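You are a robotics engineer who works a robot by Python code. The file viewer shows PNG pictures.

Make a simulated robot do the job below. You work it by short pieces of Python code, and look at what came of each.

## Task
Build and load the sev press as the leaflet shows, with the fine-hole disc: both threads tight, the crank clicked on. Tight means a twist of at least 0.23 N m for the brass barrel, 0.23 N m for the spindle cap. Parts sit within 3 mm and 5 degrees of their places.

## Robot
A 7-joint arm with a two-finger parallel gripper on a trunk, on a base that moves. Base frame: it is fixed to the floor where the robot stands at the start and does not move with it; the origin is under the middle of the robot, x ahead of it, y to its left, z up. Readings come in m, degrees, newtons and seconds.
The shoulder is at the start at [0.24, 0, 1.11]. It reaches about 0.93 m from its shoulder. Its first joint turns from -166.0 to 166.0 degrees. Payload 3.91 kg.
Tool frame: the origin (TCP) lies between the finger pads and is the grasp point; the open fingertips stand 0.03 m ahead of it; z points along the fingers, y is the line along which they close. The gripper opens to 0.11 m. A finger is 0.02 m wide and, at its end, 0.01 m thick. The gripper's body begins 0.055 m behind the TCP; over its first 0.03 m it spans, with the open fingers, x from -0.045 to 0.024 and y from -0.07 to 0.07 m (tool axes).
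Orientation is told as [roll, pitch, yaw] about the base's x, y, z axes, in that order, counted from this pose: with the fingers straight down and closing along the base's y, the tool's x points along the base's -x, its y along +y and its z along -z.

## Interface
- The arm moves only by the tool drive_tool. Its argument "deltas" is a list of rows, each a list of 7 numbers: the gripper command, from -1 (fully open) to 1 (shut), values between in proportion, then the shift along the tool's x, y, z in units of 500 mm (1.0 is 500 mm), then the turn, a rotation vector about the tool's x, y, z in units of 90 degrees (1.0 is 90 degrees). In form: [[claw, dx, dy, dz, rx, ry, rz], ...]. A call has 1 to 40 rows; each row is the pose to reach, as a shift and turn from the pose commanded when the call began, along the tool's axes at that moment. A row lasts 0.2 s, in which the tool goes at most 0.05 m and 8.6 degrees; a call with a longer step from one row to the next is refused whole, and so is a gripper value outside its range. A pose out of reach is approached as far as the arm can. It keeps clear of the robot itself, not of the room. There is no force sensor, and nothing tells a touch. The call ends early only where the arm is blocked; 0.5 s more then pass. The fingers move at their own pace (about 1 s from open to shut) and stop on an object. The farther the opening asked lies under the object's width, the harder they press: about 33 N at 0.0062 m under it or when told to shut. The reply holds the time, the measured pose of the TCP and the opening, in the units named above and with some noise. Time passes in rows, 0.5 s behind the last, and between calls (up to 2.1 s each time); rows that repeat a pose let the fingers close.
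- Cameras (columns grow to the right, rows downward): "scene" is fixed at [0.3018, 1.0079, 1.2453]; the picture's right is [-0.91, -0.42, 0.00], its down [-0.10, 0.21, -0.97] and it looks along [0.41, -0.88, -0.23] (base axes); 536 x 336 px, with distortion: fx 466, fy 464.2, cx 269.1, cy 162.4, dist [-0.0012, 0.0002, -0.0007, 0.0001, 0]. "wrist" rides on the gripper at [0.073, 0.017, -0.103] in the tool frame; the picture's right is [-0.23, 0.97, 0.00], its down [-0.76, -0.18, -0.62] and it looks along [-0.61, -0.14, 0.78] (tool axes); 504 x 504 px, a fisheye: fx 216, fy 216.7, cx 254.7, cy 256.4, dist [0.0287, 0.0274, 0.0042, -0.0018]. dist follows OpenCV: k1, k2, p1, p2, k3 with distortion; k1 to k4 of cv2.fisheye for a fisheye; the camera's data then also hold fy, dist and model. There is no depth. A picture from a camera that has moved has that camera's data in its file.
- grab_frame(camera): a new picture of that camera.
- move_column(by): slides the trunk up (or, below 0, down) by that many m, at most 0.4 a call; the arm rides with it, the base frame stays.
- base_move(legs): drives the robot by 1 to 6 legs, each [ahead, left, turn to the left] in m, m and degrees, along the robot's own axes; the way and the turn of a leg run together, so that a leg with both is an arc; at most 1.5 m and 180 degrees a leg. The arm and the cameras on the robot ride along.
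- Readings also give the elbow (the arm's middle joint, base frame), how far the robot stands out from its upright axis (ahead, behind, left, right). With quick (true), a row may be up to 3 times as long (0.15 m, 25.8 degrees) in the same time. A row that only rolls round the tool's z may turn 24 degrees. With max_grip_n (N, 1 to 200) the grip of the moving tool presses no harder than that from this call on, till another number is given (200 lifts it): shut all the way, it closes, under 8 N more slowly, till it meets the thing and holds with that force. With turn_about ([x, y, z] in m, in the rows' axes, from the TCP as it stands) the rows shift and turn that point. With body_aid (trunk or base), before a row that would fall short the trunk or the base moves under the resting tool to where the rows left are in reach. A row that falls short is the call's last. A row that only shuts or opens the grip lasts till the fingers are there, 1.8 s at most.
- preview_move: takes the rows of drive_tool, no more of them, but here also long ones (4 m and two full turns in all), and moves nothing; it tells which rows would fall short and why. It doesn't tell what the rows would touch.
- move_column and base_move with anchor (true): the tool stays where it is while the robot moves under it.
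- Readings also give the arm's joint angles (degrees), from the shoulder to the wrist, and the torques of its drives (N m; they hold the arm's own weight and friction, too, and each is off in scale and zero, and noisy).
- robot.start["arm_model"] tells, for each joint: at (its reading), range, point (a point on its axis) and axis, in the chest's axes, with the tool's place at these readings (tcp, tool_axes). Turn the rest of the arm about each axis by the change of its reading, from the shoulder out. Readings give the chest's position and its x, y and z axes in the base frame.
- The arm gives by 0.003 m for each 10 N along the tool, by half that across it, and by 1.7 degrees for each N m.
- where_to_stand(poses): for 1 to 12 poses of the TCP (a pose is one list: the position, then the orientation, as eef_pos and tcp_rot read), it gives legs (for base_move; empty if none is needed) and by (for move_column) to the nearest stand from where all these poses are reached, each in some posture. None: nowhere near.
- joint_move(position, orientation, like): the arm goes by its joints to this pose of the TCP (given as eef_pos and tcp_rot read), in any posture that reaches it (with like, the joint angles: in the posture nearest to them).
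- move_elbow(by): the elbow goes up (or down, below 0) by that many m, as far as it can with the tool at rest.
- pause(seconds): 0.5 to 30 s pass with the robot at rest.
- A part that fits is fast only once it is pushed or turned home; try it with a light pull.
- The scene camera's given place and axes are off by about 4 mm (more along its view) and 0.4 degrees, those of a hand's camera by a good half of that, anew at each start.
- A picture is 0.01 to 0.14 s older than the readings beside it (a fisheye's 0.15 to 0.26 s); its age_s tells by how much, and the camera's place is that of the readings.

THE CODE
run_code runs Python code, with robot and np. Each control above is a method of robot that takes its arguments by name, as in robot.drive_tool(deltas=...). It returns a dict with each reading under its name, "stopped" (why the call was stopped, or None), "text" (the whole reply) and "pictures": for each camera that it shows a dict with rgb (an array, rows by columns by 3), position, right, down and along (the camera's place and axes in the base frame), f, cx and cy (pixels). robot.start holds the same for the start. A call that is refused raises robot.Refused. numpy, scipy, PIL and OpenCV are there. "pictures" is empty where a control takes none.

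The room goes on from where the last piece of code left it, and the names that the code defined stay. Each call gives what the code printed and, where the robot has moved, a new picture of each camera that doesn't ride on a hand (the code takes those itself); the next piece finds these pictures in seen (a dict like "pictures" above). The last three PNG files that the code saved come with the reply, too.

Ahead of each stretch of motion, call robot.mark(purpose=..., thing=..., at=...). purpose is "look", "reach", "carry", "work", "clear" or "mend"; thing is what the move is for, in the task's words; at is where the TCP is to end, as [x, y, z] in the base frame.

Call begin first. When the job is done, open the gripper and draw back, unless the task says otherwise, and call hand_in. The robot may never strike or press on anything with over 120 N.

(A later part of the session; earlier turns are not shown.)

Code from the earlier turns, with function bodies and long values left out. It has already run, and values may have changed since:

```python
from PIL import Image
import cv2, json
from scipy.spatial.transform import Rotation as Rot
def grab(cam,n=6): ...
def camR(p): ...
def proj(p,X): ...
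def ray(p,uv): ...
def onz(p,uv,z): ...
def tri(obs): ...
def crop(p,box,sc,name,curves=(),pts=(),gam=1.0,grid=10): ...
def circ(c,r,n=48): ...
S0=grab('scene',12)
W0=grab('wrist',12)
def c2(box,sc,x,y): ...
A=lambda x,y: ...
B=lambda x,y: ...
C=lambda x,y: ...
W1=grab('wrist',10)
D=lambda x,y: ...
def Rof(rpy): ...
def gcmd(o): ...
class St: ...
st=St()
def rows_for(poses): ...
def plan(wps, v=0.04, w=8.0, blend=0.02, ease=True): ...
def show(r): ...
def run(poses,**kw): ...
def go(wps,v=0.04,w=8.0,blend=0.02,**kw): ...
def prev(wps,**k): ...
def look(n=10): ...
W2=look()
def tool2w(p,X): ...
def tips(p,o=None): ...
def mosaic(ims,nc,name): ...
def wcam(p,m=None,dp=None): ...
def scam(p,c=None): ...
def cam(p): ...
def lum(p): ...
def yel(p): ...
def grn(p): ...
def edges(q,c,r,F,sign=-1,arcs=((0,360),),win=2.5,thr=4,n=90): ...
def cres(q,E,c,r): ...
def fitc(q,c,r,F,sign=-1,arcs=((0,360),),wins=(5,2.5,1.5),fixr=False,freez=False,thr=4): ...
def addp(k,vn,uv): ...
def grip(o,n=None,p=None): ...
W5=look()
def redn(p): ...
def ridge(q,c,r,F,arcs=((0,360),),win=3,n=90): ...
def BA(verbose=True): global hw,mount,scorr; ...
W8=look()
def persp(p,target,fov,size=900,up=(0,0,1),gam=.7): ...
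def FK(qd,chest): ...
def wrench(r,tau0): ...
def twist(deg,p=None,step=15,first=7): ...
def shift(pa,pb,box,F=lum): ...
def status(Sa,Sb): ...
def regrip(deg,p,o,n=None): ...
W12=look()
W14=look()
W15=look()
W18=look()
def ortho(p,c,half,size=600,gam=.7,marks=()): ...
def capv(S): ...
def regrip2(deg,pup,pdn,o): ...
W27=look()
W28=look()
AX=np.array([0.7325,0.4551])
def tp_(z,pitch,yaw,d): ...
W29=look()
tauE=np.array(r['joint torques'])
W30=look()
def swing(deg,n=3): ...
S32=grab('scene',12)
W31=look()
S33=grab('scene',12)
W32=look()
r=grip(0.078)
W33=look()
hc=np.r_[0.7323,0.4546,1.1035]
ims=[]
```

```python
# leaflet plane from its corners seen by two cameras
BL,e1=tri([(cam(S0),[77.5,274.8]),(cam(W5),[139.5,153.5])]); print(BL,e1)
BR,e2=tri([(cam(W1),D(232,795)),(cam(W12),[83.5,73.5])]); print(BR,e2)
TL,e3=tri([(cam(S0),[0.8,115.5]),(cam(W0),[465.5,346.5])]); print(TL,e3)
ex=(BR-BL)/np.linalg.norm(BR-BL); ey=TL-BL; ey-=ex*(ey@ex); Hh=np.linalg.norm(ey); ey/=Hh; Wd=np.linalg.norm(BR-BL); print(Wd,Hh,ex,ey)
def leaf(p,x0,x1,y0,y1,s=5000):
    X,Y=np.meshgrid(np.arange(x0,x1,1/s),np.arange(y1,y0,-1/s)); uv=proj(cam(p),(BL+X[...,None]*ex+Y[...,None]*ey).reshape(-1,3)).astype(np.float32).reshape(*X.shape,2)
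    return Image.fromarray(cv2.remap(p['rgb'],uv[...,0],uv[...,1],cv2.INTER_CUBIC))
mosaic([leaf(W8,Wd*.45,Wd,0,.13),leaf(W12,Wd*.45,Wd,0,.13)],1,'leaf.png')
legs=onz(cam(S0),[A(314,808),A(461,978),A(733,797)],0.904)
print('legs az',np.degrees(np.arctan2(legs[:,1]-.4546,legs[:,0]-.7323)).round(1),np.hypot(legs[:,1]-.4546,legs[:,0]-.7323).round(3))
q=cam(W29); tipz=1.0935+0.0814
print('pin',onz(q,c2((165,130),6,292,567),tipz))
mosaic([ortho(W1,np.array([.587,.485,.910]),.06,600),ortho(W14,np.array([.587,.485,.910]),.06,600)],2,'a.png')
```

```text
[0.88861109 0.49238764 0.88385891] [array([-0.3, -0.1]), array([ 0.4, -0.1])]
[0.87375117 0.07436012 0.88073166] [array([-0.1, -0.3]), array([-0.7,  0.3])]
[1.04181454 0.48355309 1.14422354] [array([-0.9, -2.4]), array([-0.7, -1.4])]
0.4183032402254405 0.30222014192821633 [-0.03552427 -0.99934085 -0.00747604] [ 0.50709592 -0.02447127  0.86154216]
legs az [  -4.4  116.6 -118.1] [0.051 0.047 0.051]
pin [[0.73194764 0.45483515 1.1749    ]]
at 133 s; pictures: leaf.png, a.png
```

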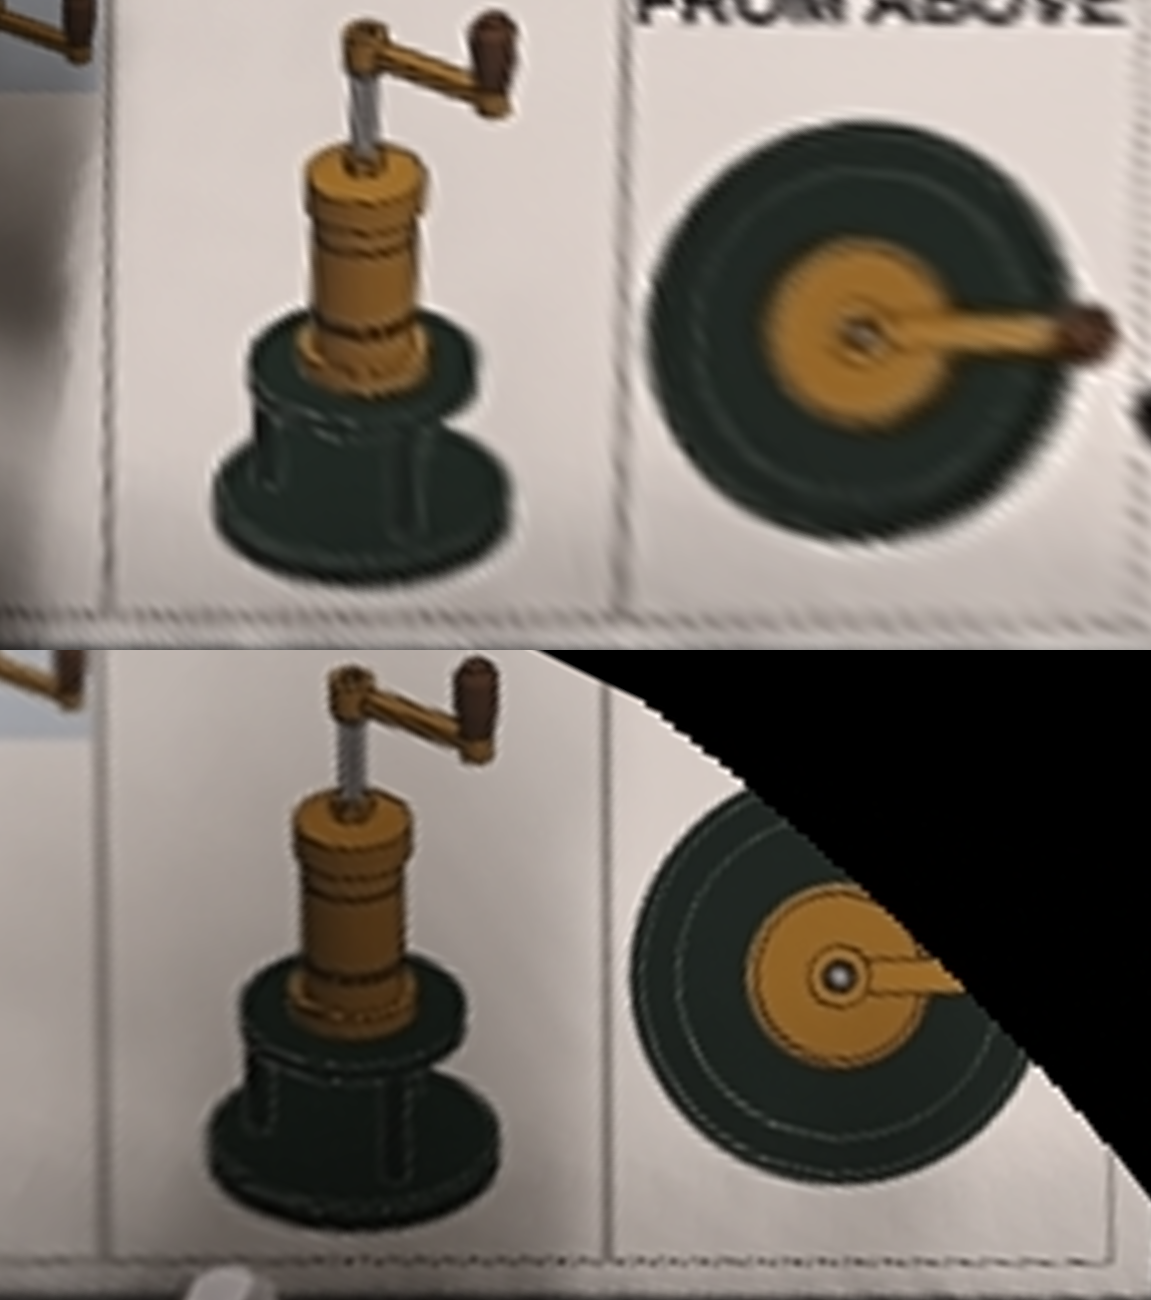

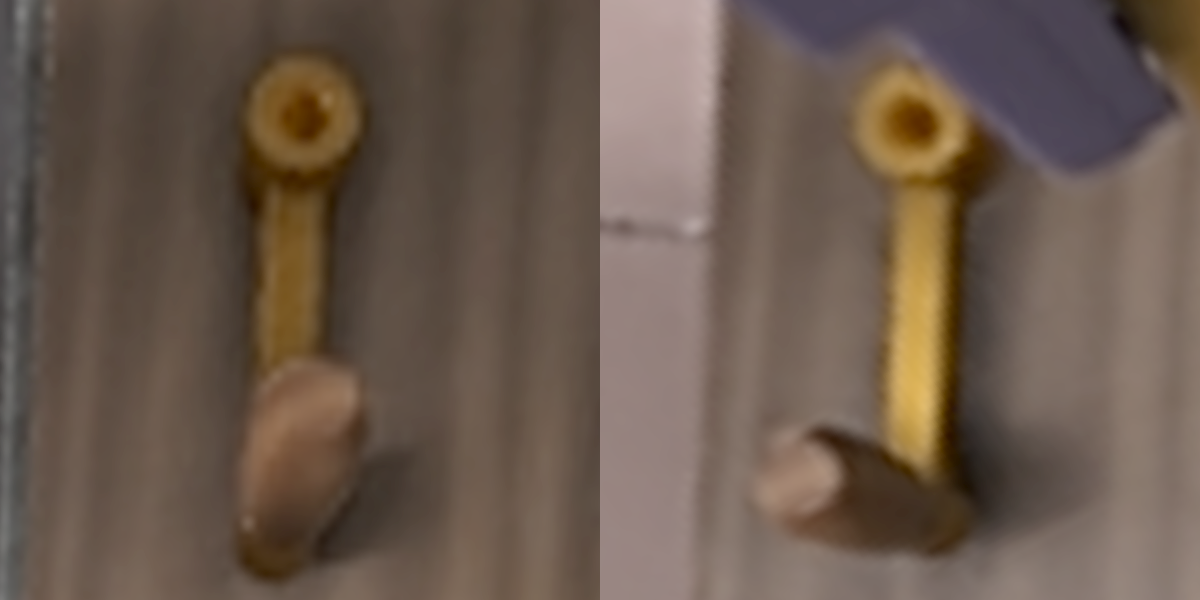

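```python
wp=[([0.750,0.528,1.14],[0,32,77],0.07),([0.66,0.55,1.125],[0,14,83],0.05),([0.5885,0.5222,1.04],[0,0,87.7],0.042),([0.5885,0.5222,0.962],[0,0,87.7],0.042)]
prev(wp,v=0.03,w=6)
robot.mark(purpose='reach',thing='crank',at=[0.5885,0.5222,0.962])
r=go(wp,v=0.03,w=6,blend=0.02)
W34=look(); S34=grab('scene',12); q=cam(W34); t,Rr=q['T']
hb=np.array([0.5874,0.5218,0.911])
crop(q,(0,0,504,504),2,'w.png',grid=50)
crop(q,(215,165,295,245),12,'c.png',[circ(hb,.012),circ(hb,.0055)],gam=.7)
crop(cam(S34),(195,240,285,335),11,'a.png',[circ(hb,.012),circ(np.r_[hb[:2],.892],.012),tips(W34)],gam=.7)
```

```text
every row is in reach
t 134.3 pos [0.7411, 0.4862, 1.1105] rot [0.4, 34.4, 76.0] open 0.0699 stopped stopped in row 3: the arm was blocked; the commanded pose is now the measured one
  err mm [152.6 -36.  148.5] q [-72.0, 102.5, 81.4, 66.6, 46.7, 110.7, 97.2] tau [-1.7, 19.2, -9.18, -2.26, -0.63, 0.09, 0.09] trunk [-0.627, 0.056]
clock: 134.3
eef_pos: [0.7411, 0.4862, 1.1105]
tcp_rot: [0.4, 34.4, 76.0]
opening: 0.0699
joint angles: [-72.0, 102.5, 81.4, 66.6, 46.7, 110.7, 97.2]
joint torques: [-1.7, 19.2, -9.18, -2.26, -0.63, 0.09, 0.09]
elbow: [0.4224, 0.5443, 1.1938]
joints allow a turn about the tool's z of: [70.0, -160.0]
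trunk travel left (down, up): [-0.627, 0.056]
robot x, y, heading: [0.0443, 0.2186, 0.1]
stands out: [0.774, 0.34, 0.433, 0.34]
chest position: [0.1806, 0.219, 1.1124]
chest axes: [[1.0, 0.0001, -0.0002], [-0.0001, 1.0, 0.0004], [0.0002, -0.0004, 1.0]]
stopped in row 3: the arm was blocked; the commanded pose is now the measured one
at 134 s; pictures: scene, w.png, c.png, a.png
```

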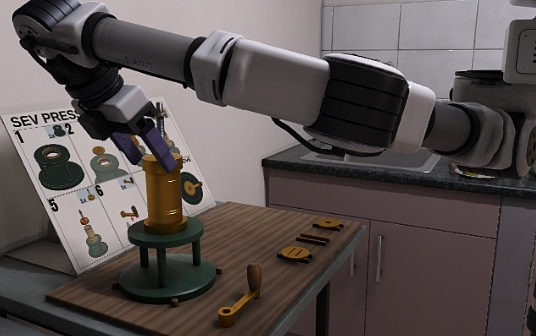

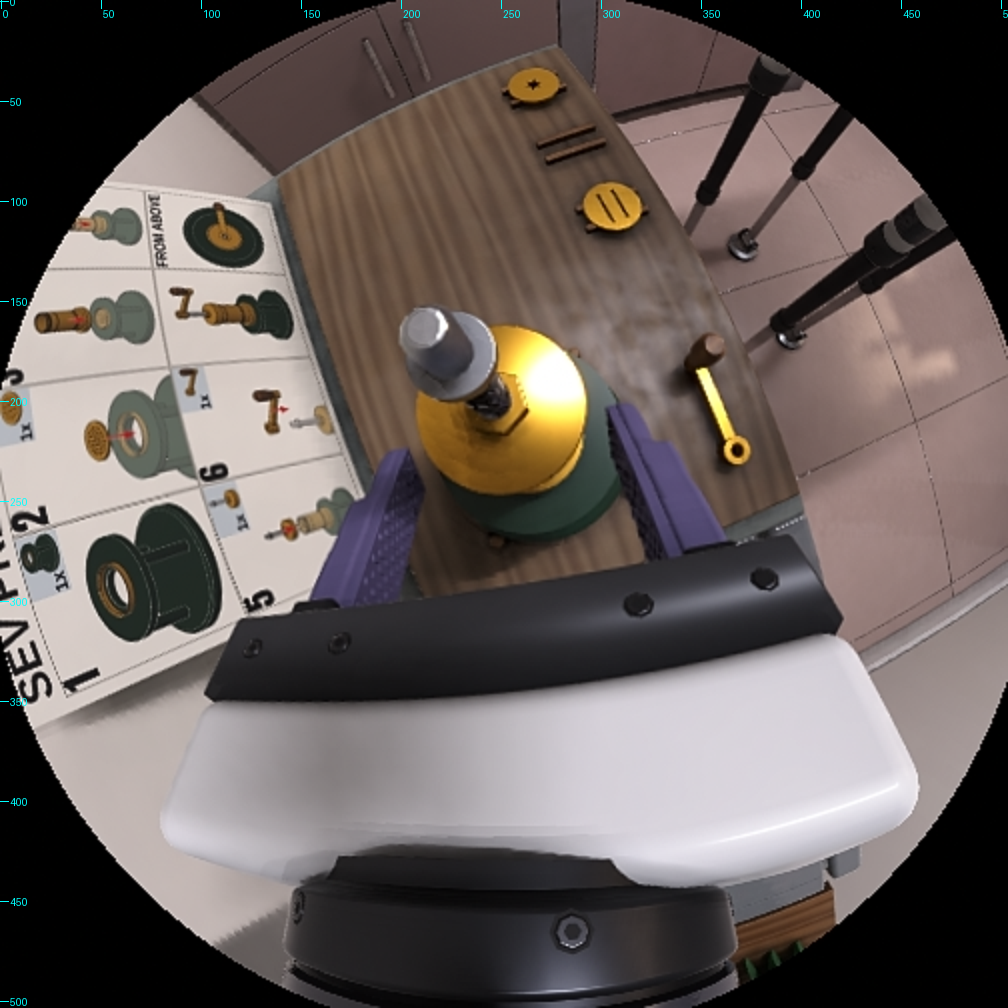

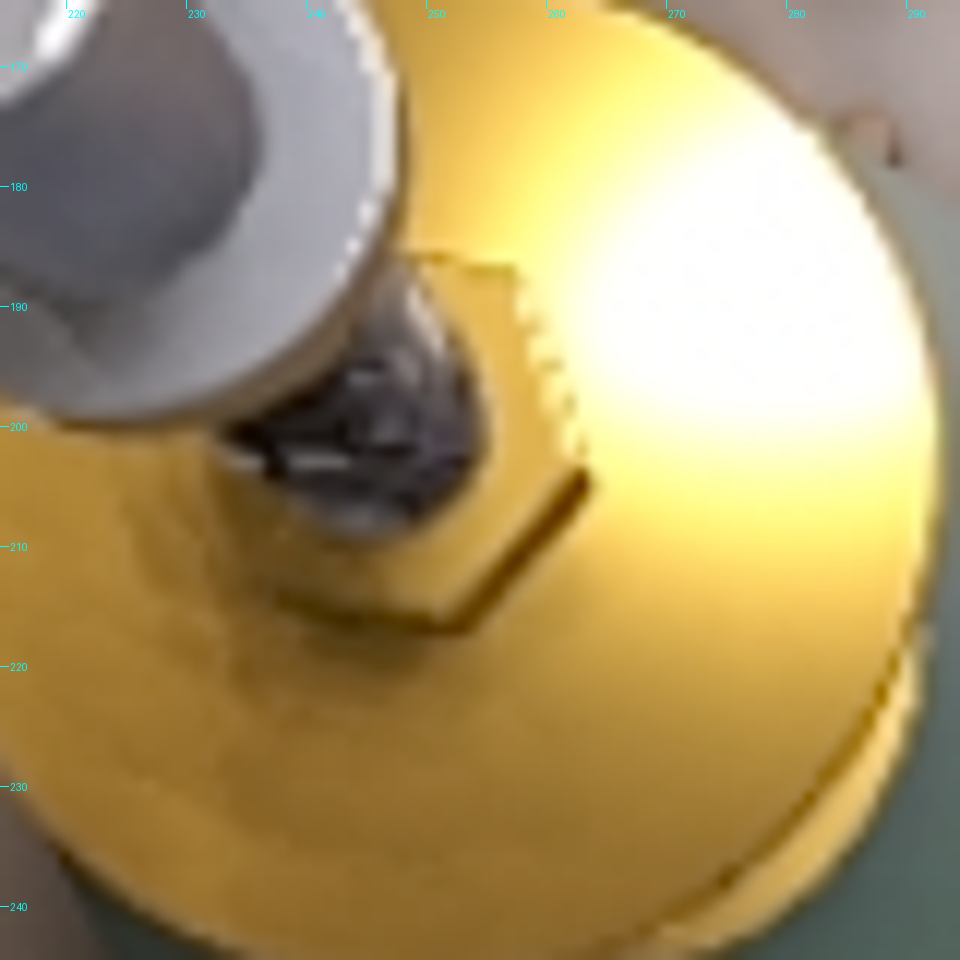

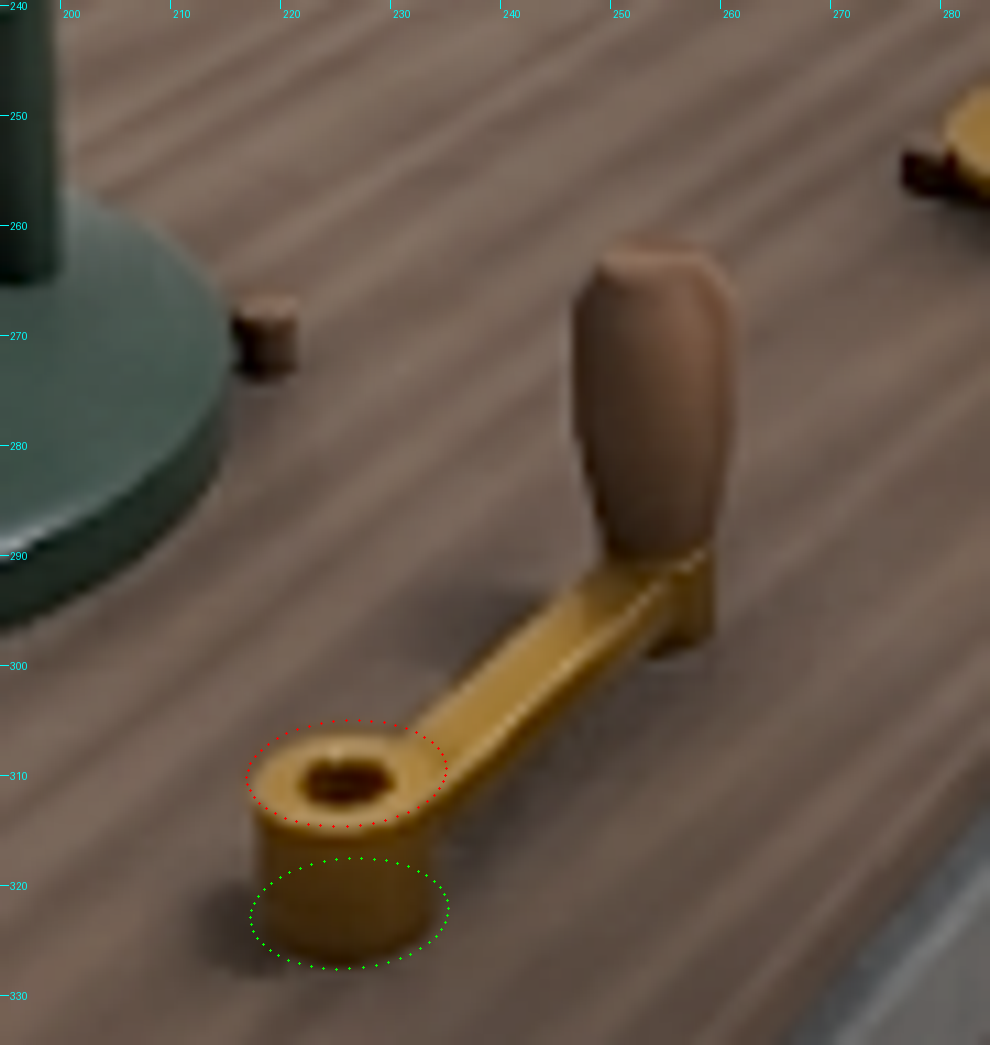

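```python
st.p=np.array(r['eef_pos']); st.rpy=np.array(r['tcp_rot']); st.o=0.07
print('leg',shift(S33,S34,(152,252,170,292)),'barrel',shift(S33,S34,(140,185,185,222)),'base',shift(S33,S34,(112,265,135,300)))
q=cam(W34); print('pin',onz(q,[211.5,161.5],1.175))
crop(cam(S34),(0,0,230,200),6,'a.png',gam=.6)
x,ax,pt=FK(r['joint angles'],np.array(r['chest position'])); print('wrist',pt[5].round(3),'elbow',pt[3].round(3))
mosaic([persp(W5,[0.78,1.0,1.2],100,700),persp(W34,[0.9,0.9,1.1],110,700)],2,'b.png')
ortho(W34,hc,.017,400,marks=circ(hc,.011,12)).save('c.png')
```

```text
leg [0.   0.01] barrel [ 0. -0.] base [ 0.01 -0.  ]
pin [[0.73303477 0.45505955 1.175     ]]
wrist [0.769 0.598 1.28 ] elbow [0.422 0.541 1.195]
at 134 s; pictures: a.png, b.png, c.png
```

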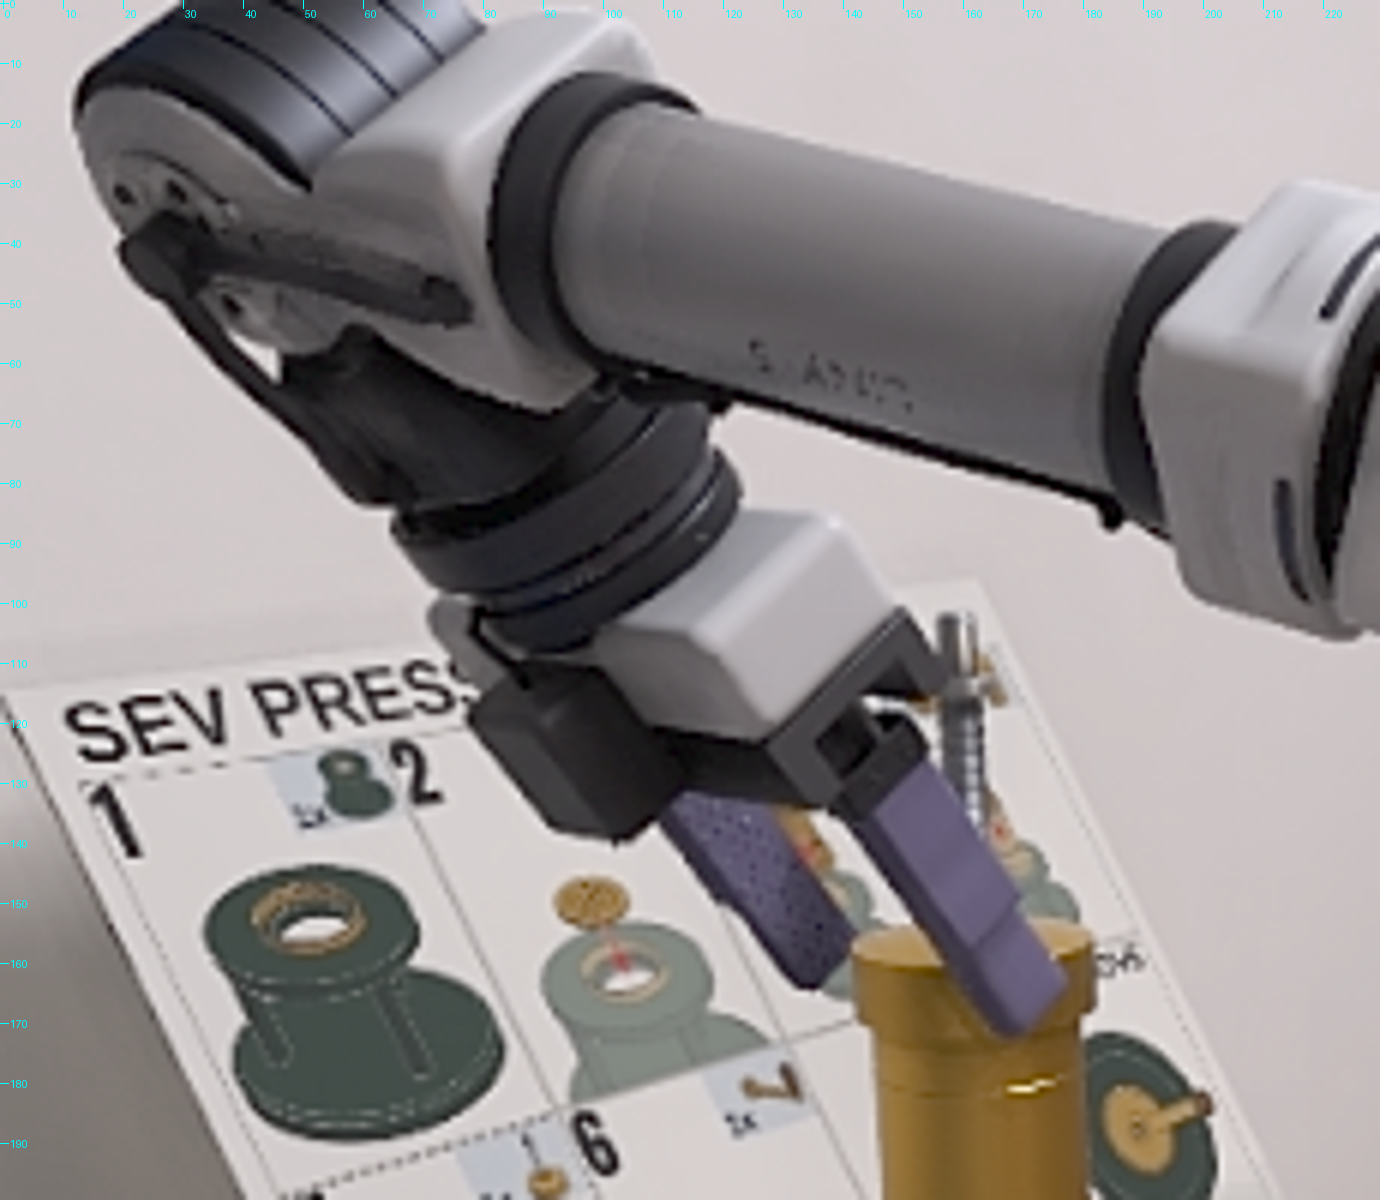

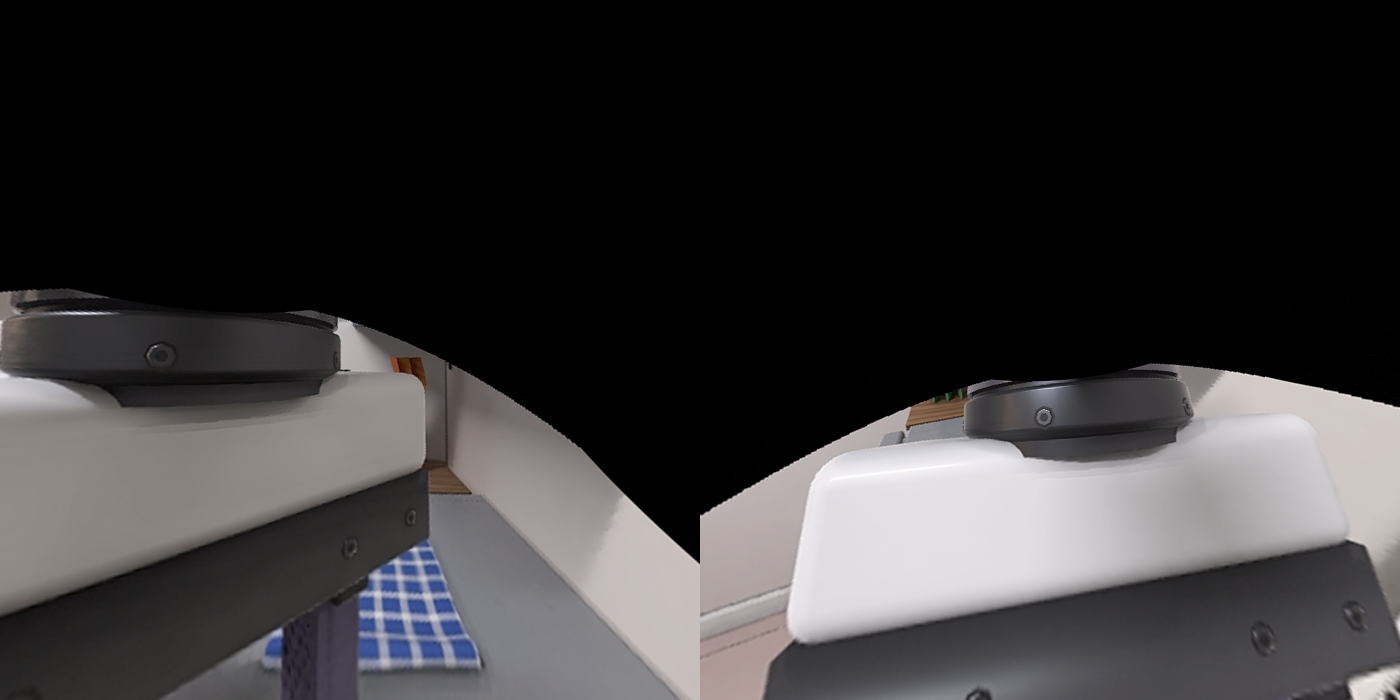

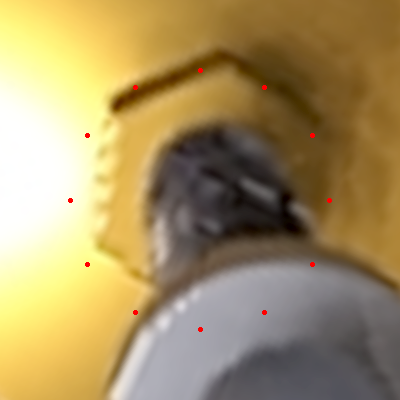

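```python
wp=[([0.742,0.535,1.110],[0,16,77],0.07),([0.66,0.545,1.108],[0,5,83],0.056),([0.5885,0.5222,1.04],[0,0,87.7],0.042),([0.5885,0.5222,0.962],[0,0,87.7],0.042)]
prev(wp,v=0.024,w=4.5)
robot.mark(purpose='reach',thing='crank',at=[0.5885,0.5222,0.962])
r=go(wp,v=0.024,w=4.5,blend=0.015)
W35=look(); S35=grab('scene',12); q=cam(W35); t,Rr=q['T']
hb=np.array([0.5874,0.5218,0.9105])
crop(q,(205,125,305,245),9,'c.png',[circ(hb,.011),circ(hb,.0055)],gam=.7)
crop(cam(S35),(195,240,285,335),11,'a.png',[circ(hb,.011),circ(np.r_[hb[:2],.892],.011),tips(W35)],gam=.7)
```

```text
every row is in reach
t 136.4 pos [0.7384, 0.5075, 1.0861] rot [1.6, 25.7, 77.0] open 0.0688 stopped stopped in row 5: the arm was blocked; the commanded pose is now the measured one
  err mm [149.9 -14.7 124.1] q [-73.8, 105.3, 86.5, 69.8, 51.5, 105.8, 100.6] tau [0.78, 19.06, -8.82, -1.82, -0.5, 0.28, 0.11] trunk [-0.627, 0.056]
clock: 136.4
eef_pos: [0.7384, 0.5075, 1.0861]
tcp_rot: [1.6, 25.7, 77.0]
opening: 0.0688
joint angles: [-73.8, 105.3, 86.5, 69.8, 51.5, 105.8, 100.6]
joint torques: [0.78, 19.06, -8.82, -1.82, -0.5, 0.28, 0.11]
elbow: [0.4111, 0.5379, 1.2081]
joints allow a turn about the tool's z of: [70.0, -120.0]
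trunk travel left (down, up): [-0.627, 0.056]
robot x, y, heading: [0.0443, 0.2187, 0.1]
stands out: [0.77, 0.34, 0.424, 0.34]
chest position: [0.1804, 0.2193, 1.1118]
chest axes: [[1.0, 0.0001, 0.0001], [-0.0001, 1.0, 0.0], [-0.0001, 0.0, 1.0]]
stopped in row 5: the arm was blocked; the commanded pose is now the measured one
at 136 s; pictures: scene, c.png, a.png
```

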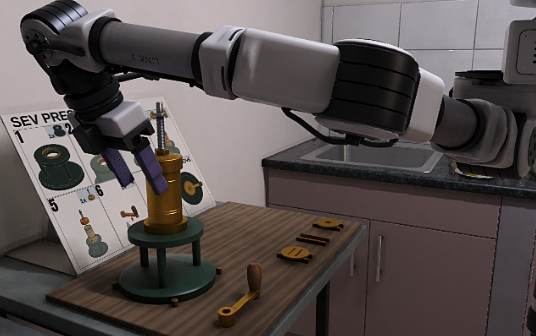

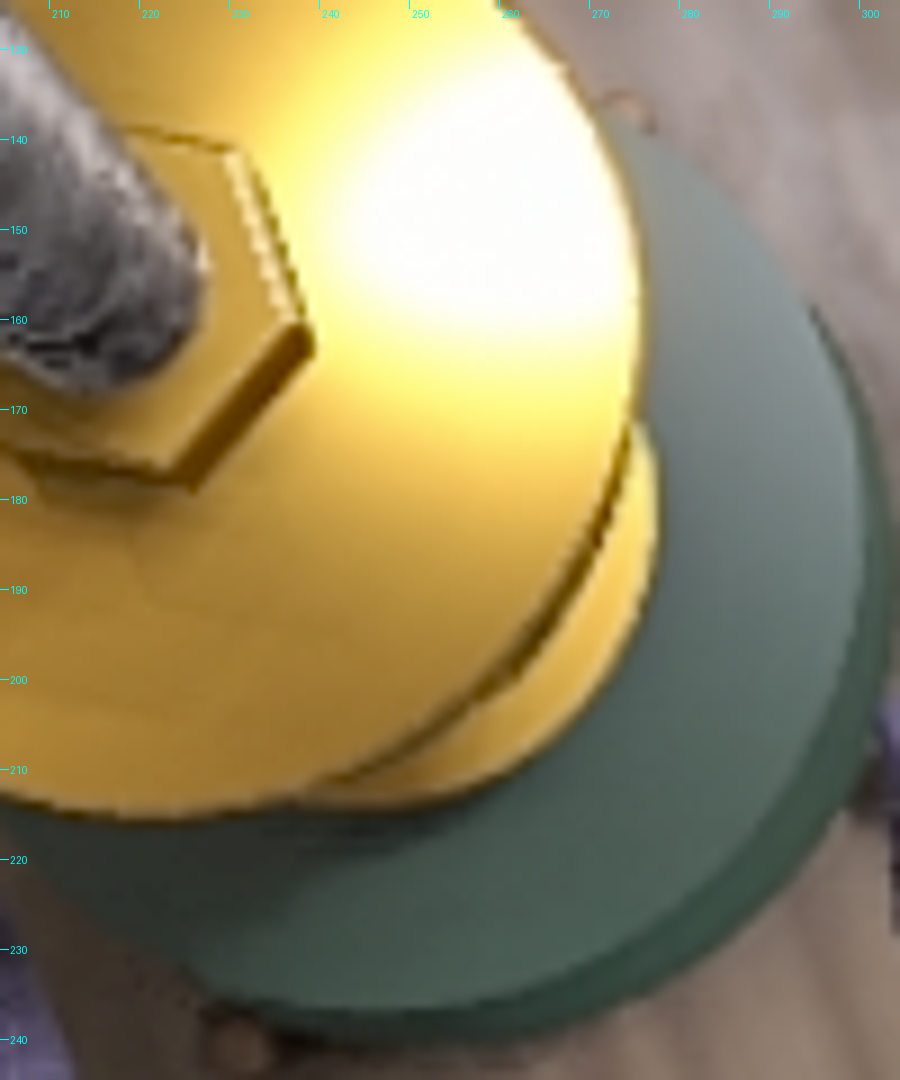

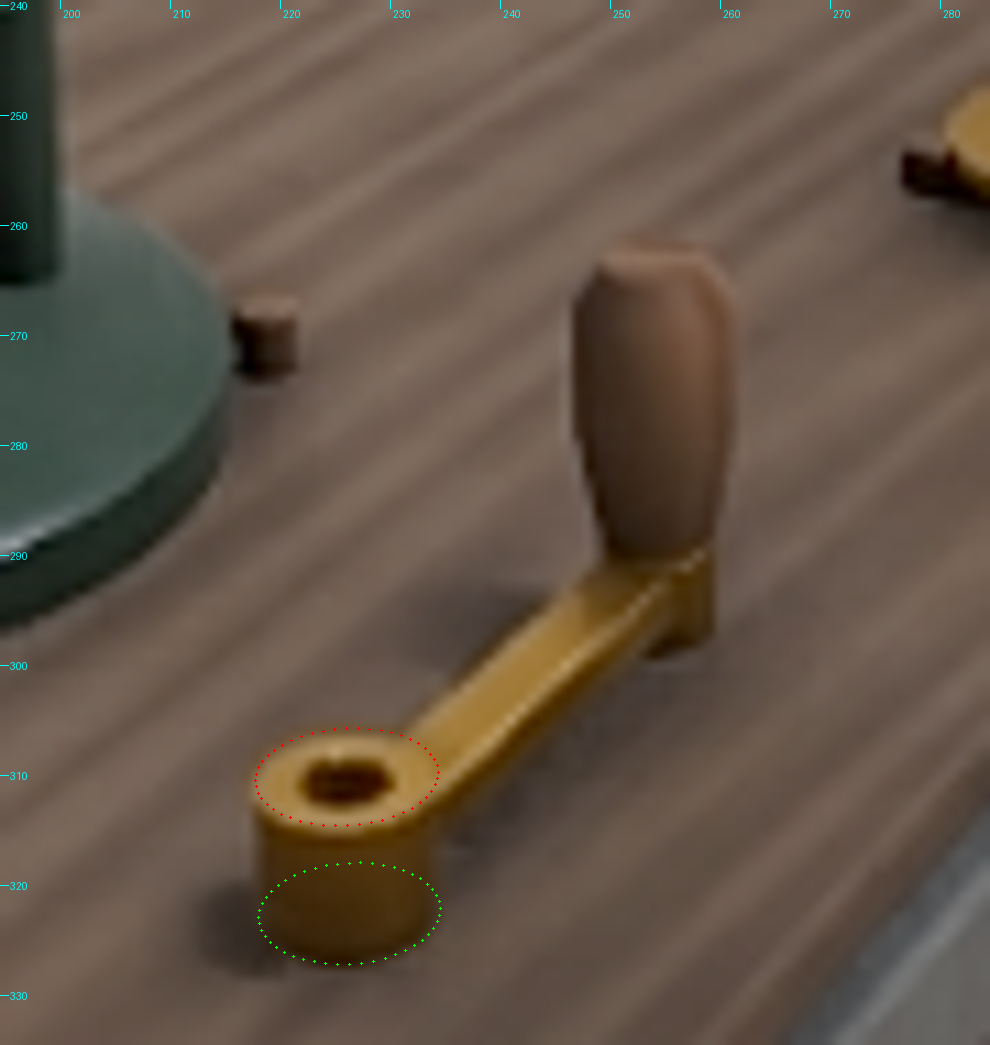

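```python
st.p=np.array(r['eef_pos']); st.rpy=np.array(r['tcp_rot']); st.o=0.069
x,ax,pt=FK(r['joint angles'],np.array(r['chest position'])); print('wrist',pt[5].round(3),'elbow',pt[3].round(3))
print('leg',shift(S33,S35,(152,252,170,292)),'base',shift(S33,S35,(112,265,135,300)))
print(ray(cam(W1),[[457,356],[478,392]]).round(3), cam(W1)['position'])
ims=[persp(p,[0.85,0.7,1.3],90,640,gam=.6) for p in (W0,W1,W2,W12,W14,W18)]
mosaic(ims,3,'a.png')
crop(cam(S35),(0,0,230,200),6,'b.png',gam=.7)
```

```text
wrist [0.764 0.592 1.27 ] elbow [0.411 0.542 1.209]
leg [0. 0.] base [-0.  0.]
[[ 0.784  0.587 -0.204]
 [ 0.794  0.605 -0.055]] [0.51972758 0.23713579 1.30866513]
at 136 s; pictures: a.png, b.png
```

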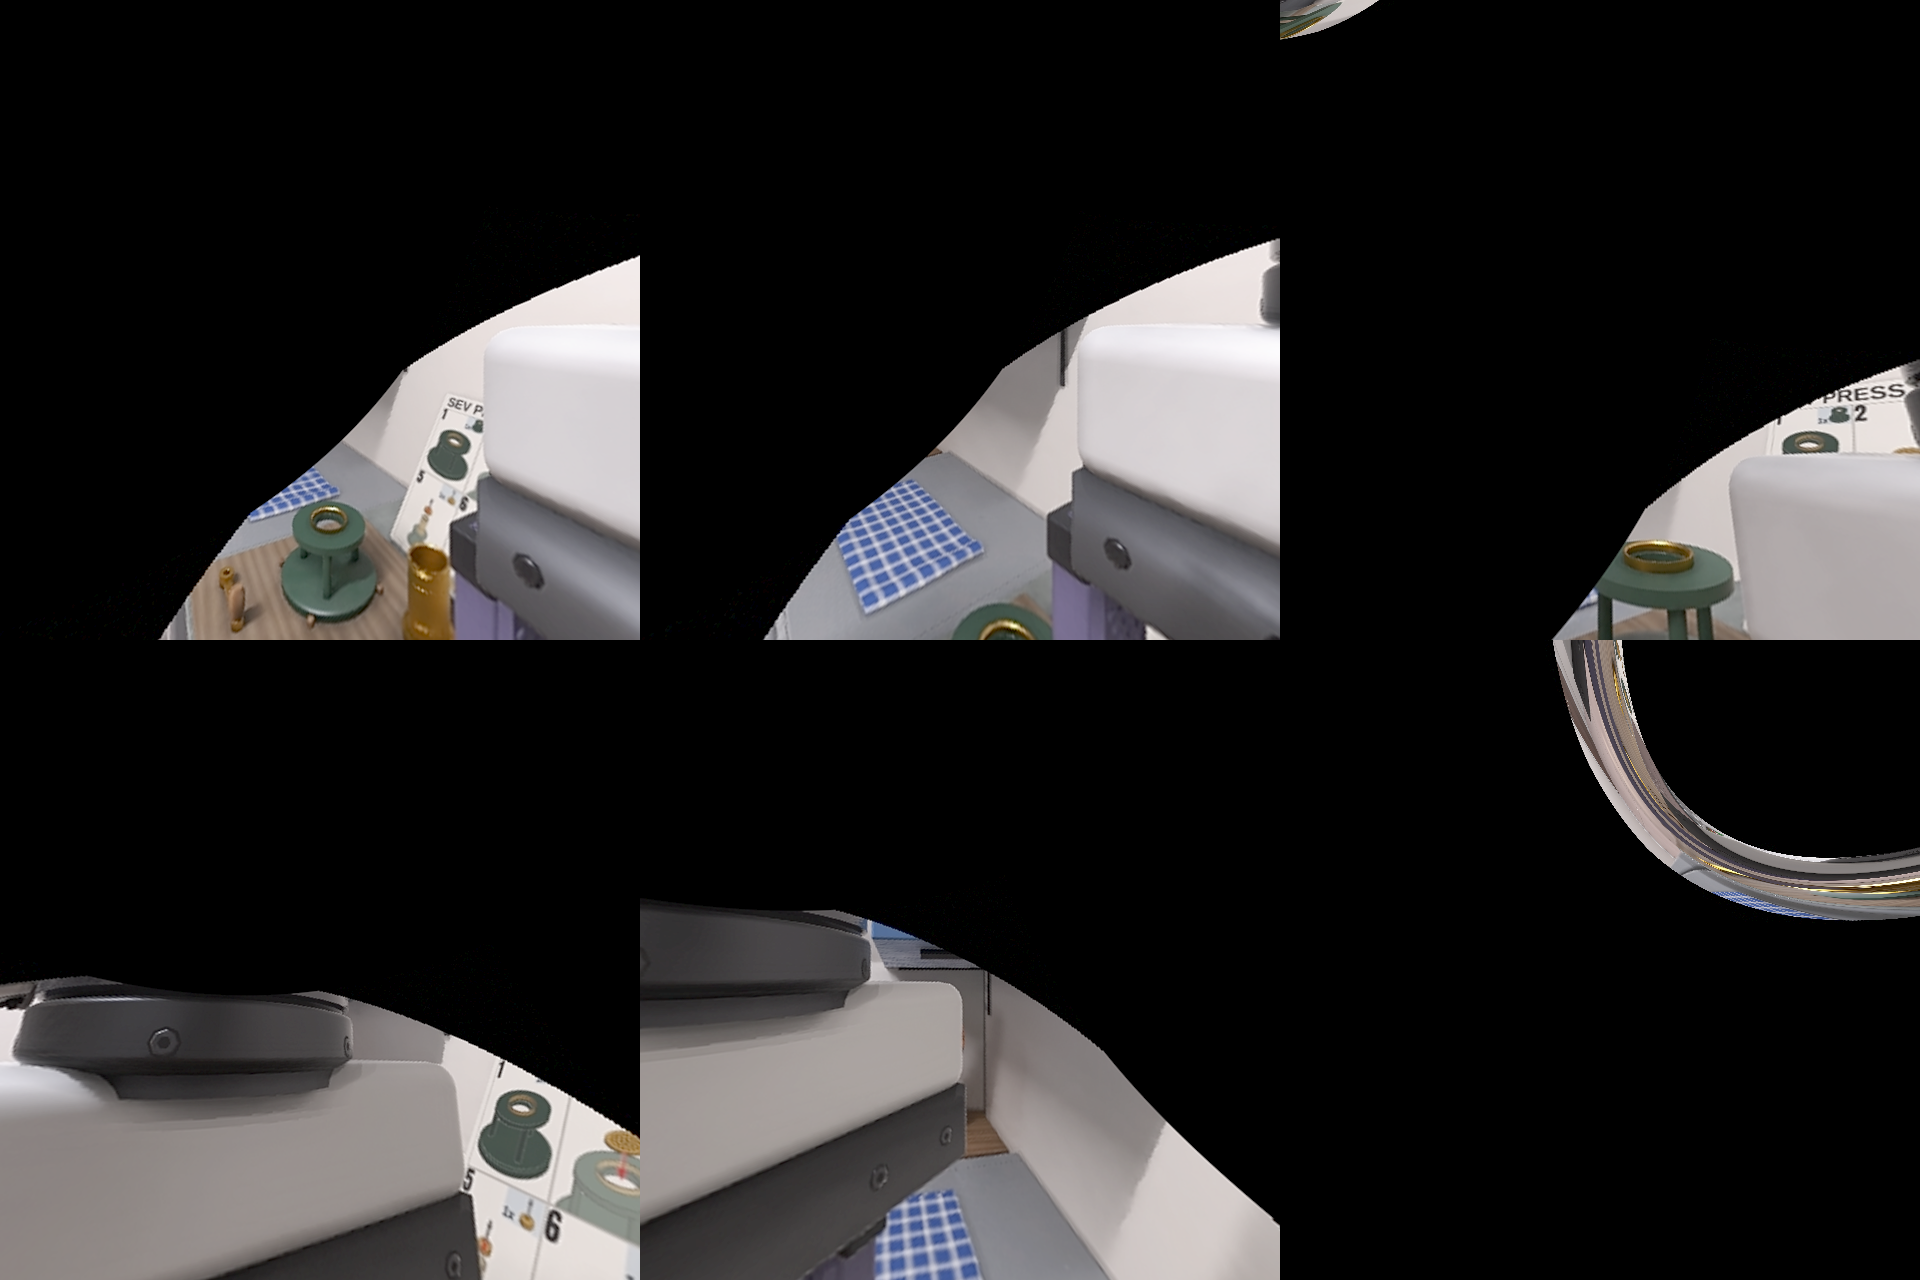

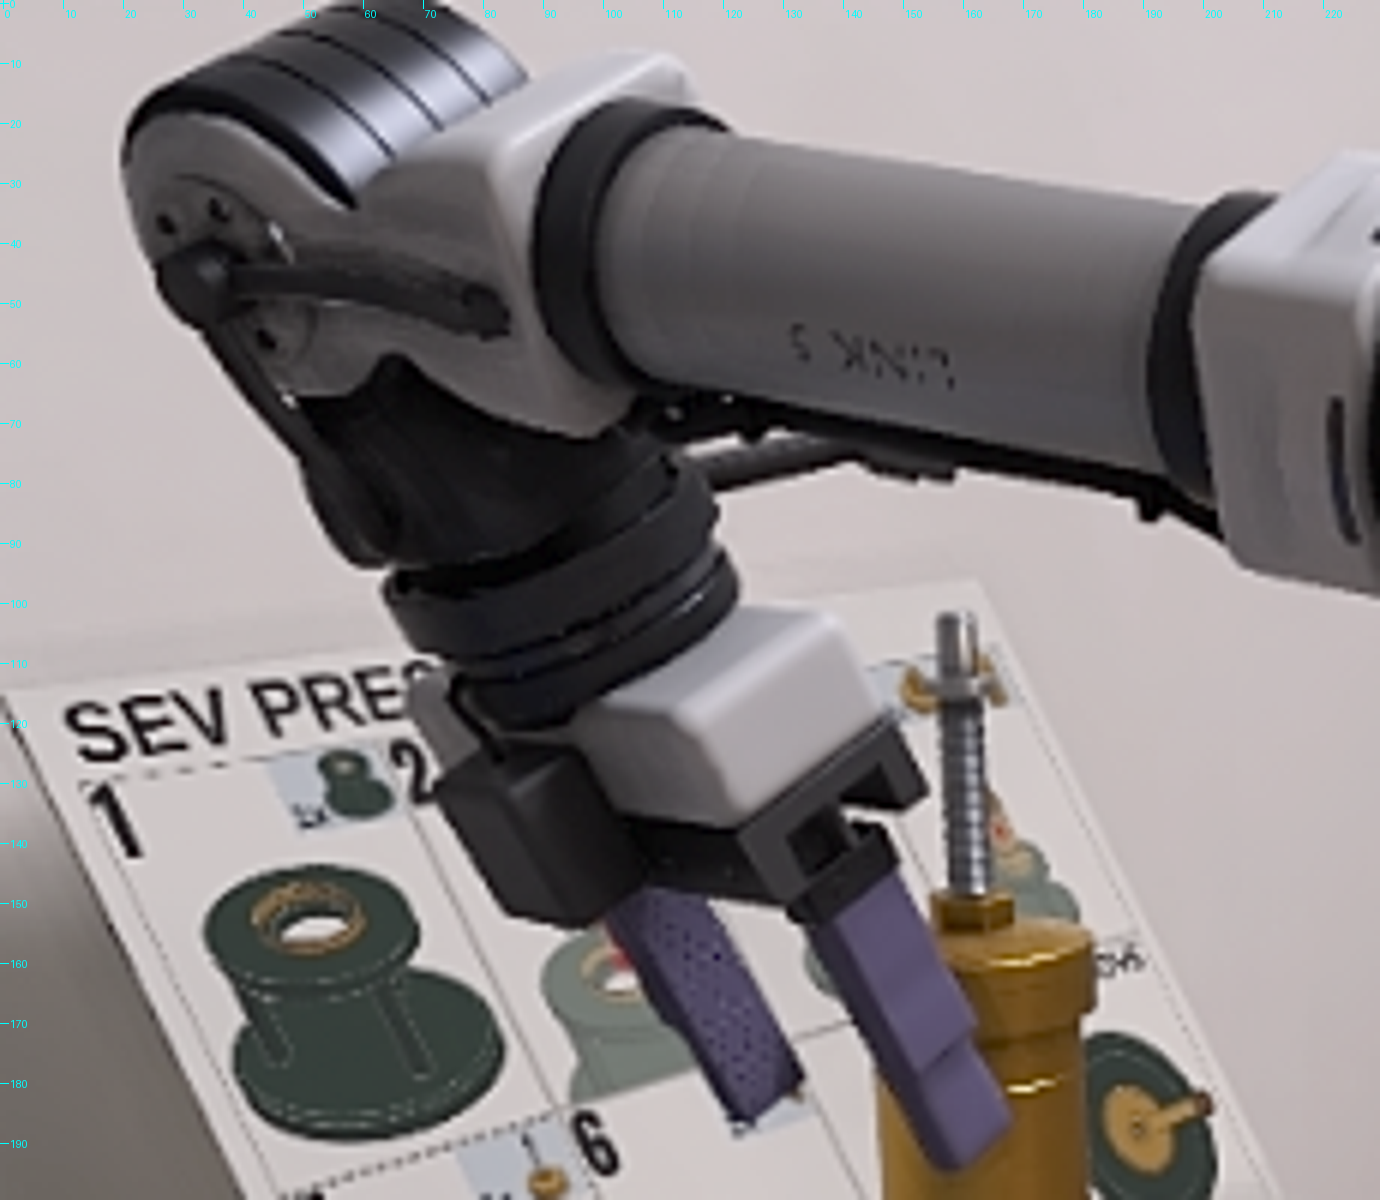

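```python
mosaic([crop(cam(W14),(0,330,504,504),3,None,gam=.6,grid=50),crop(cam(W15),(0,330,504,504),3,None,gam=.6,grid=50)],1,'a.png')
persp(W14,[0.8,1.2,1.33],70,1000,gam=.6).save('b.png')
b=ray(cam(W1),[457,356])[0]; 
q=cam(W14); print(q['position'])
```

```text
[0.76456304 0.38341723 1.28554436]
at 136 s; pictures: a.png, b.png
```

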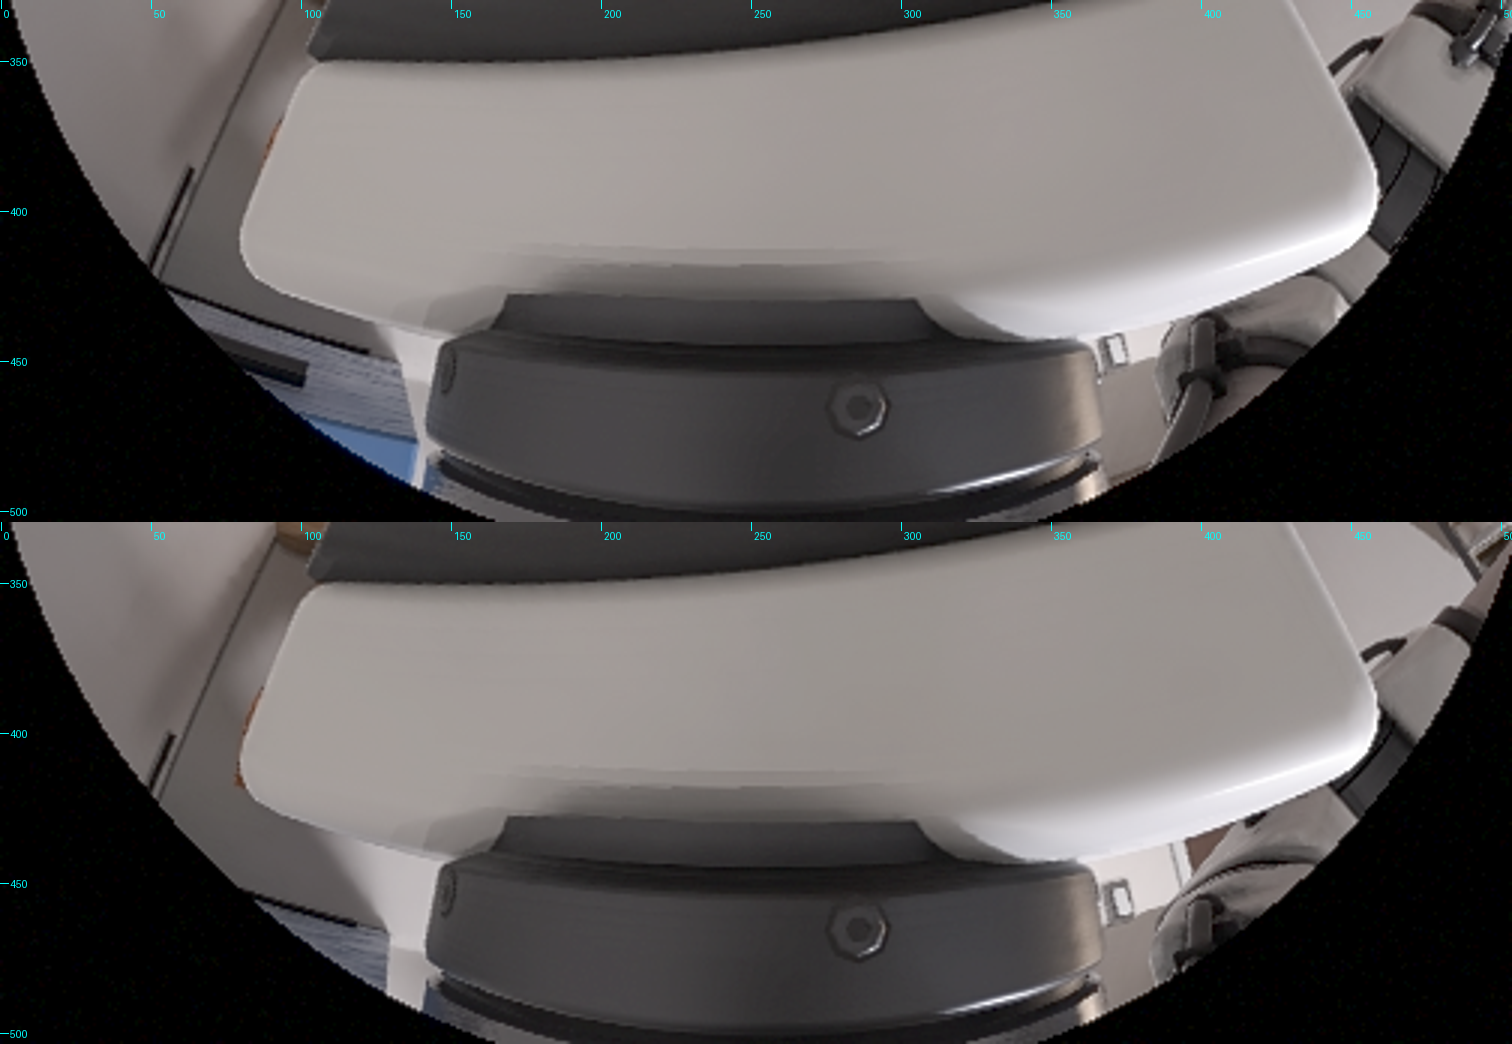

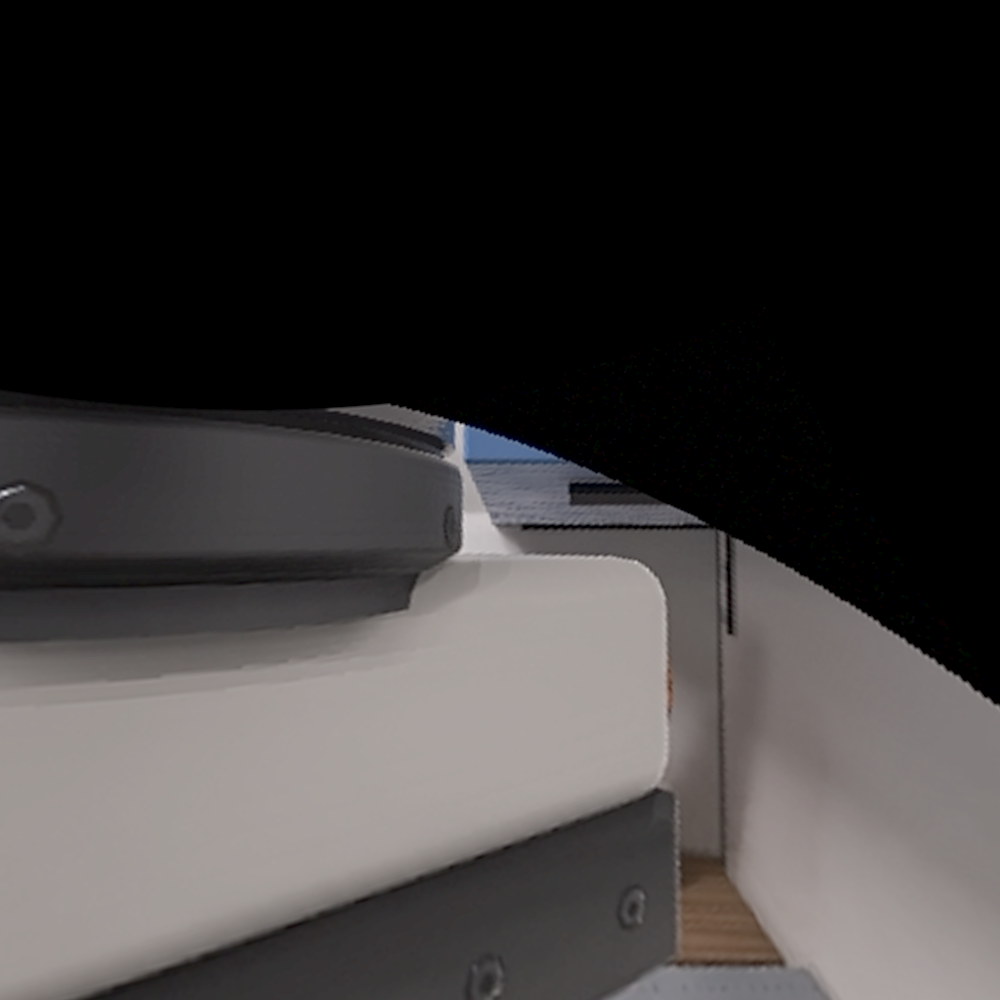

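```python
wp=[([0.728,0.519,1.070],[0,20,88],0.066),([0.65,0.525,1.055],[0,8,88],0.055),([0.5885,0.5222,1.02],[0,0,87.7],0.042),([0.5885,0.5222,0.962],[0,0,87.7],0.042)]
ps=plan(wp,v=0.022,w=4.5,blend=0.012)
for p_,a,o in ps[:8]:
    R_=Rof(a); print('wrist',(p_-R_@[0,0,.205]).round(3),'cam low',(p_+R_@[.086,0,-.097]).round(3),'tip',(p_+R_@[.01,-o/2,.03]).round(3))
print(robot.preview_move(deltas=rows_for(ps))['text'])
```

```text
wrist [0.757 0.593 1.269] cam low [0.731 0.472 1.207] tip [0.765 0.482 1.059]
wrist [0.745 0.592 1.267] cam low [0.729 0.472 1.2  ] tip [0.763 0.489 1.053]
wrist [0.733 0.59  1.264] cam low [0.726 0.471 1.193] tip [0.76  0.496 1.047]
wrist [0.716 0.583 1.262] cam low [0.712 0.468 1.186] tip [0.745 0.5   1.042]
wrist [0.695 0.573 1.262] cam low [0.691 0.463 1.179] tip [0.723 0.503 1.037]
wrist [0.673 0.564 1.26 ] cam low [0.67  0.458 1.171] tip [0.7   0.507 1.032]
wrist [0.652 0.554 1.257] cam low [0.649 0.454 1.163] tip [0.678 0.509 1.026]
wrist [0.633 0.545 1.249] cam low [0.63  0.448 1.15 ] tip [0.658 0.51  1.016]
every row is in reach
at 136 s; pictures: scene
```

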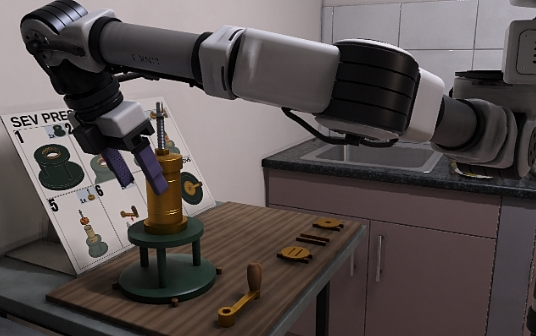

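```python
wp=[([0.726,0.521,1.075],[0,20,88],0.066),([0.65,0.525,1.07],[0,9,88],0.055),([0.5885,0.5222,1.025],[0,0,87.7],0.042),([0.5885,0.5222,0.962],[0,0,87.7],0.042)]
robot.mark(purpose='reach',thing='crank',at=[0.5885,0.5222,0.962])
r=go(wp,v=0.022,w=4.5,blend=0.012)
W36=look(); S36=grab('scene',12); q=cam(W36); t,Rr=q['T']
print('leg',shift(S33,S36,(152,252,170,292)),'base',shift(S33,S36,(112,265,135,300)))
crop(q,(205,125,305,245),9,'c.png',[circ(hb,.011),circ(hb,.0055)],gam=.7)
crop(cam(S36),(195,240,285,335),11,'a.png',[circ(hb,.011),circ(np.r_[hb[:2],.892],.011),tips(W36)],gam=.7)
```

```text
t 140.0 pos [0.5885, 0.5222, 0.9611] rot [0.2, 0.0, 87.7] open 0.0418 stopped None
  err mm [ 0.   0.  -0.9] q [-103.8, 106.0, 91.3, 117.0, 76.2, 81.7, 80.2] tau [0.67, 13.22, -8.75, -1.87, 0.08, 0.04, 0.08] trunk [-0.627, 0.056]
leg [0.03 0.12] base [0.01 0.01]
at 140 s; pictures: scene, c.png, a.png
```

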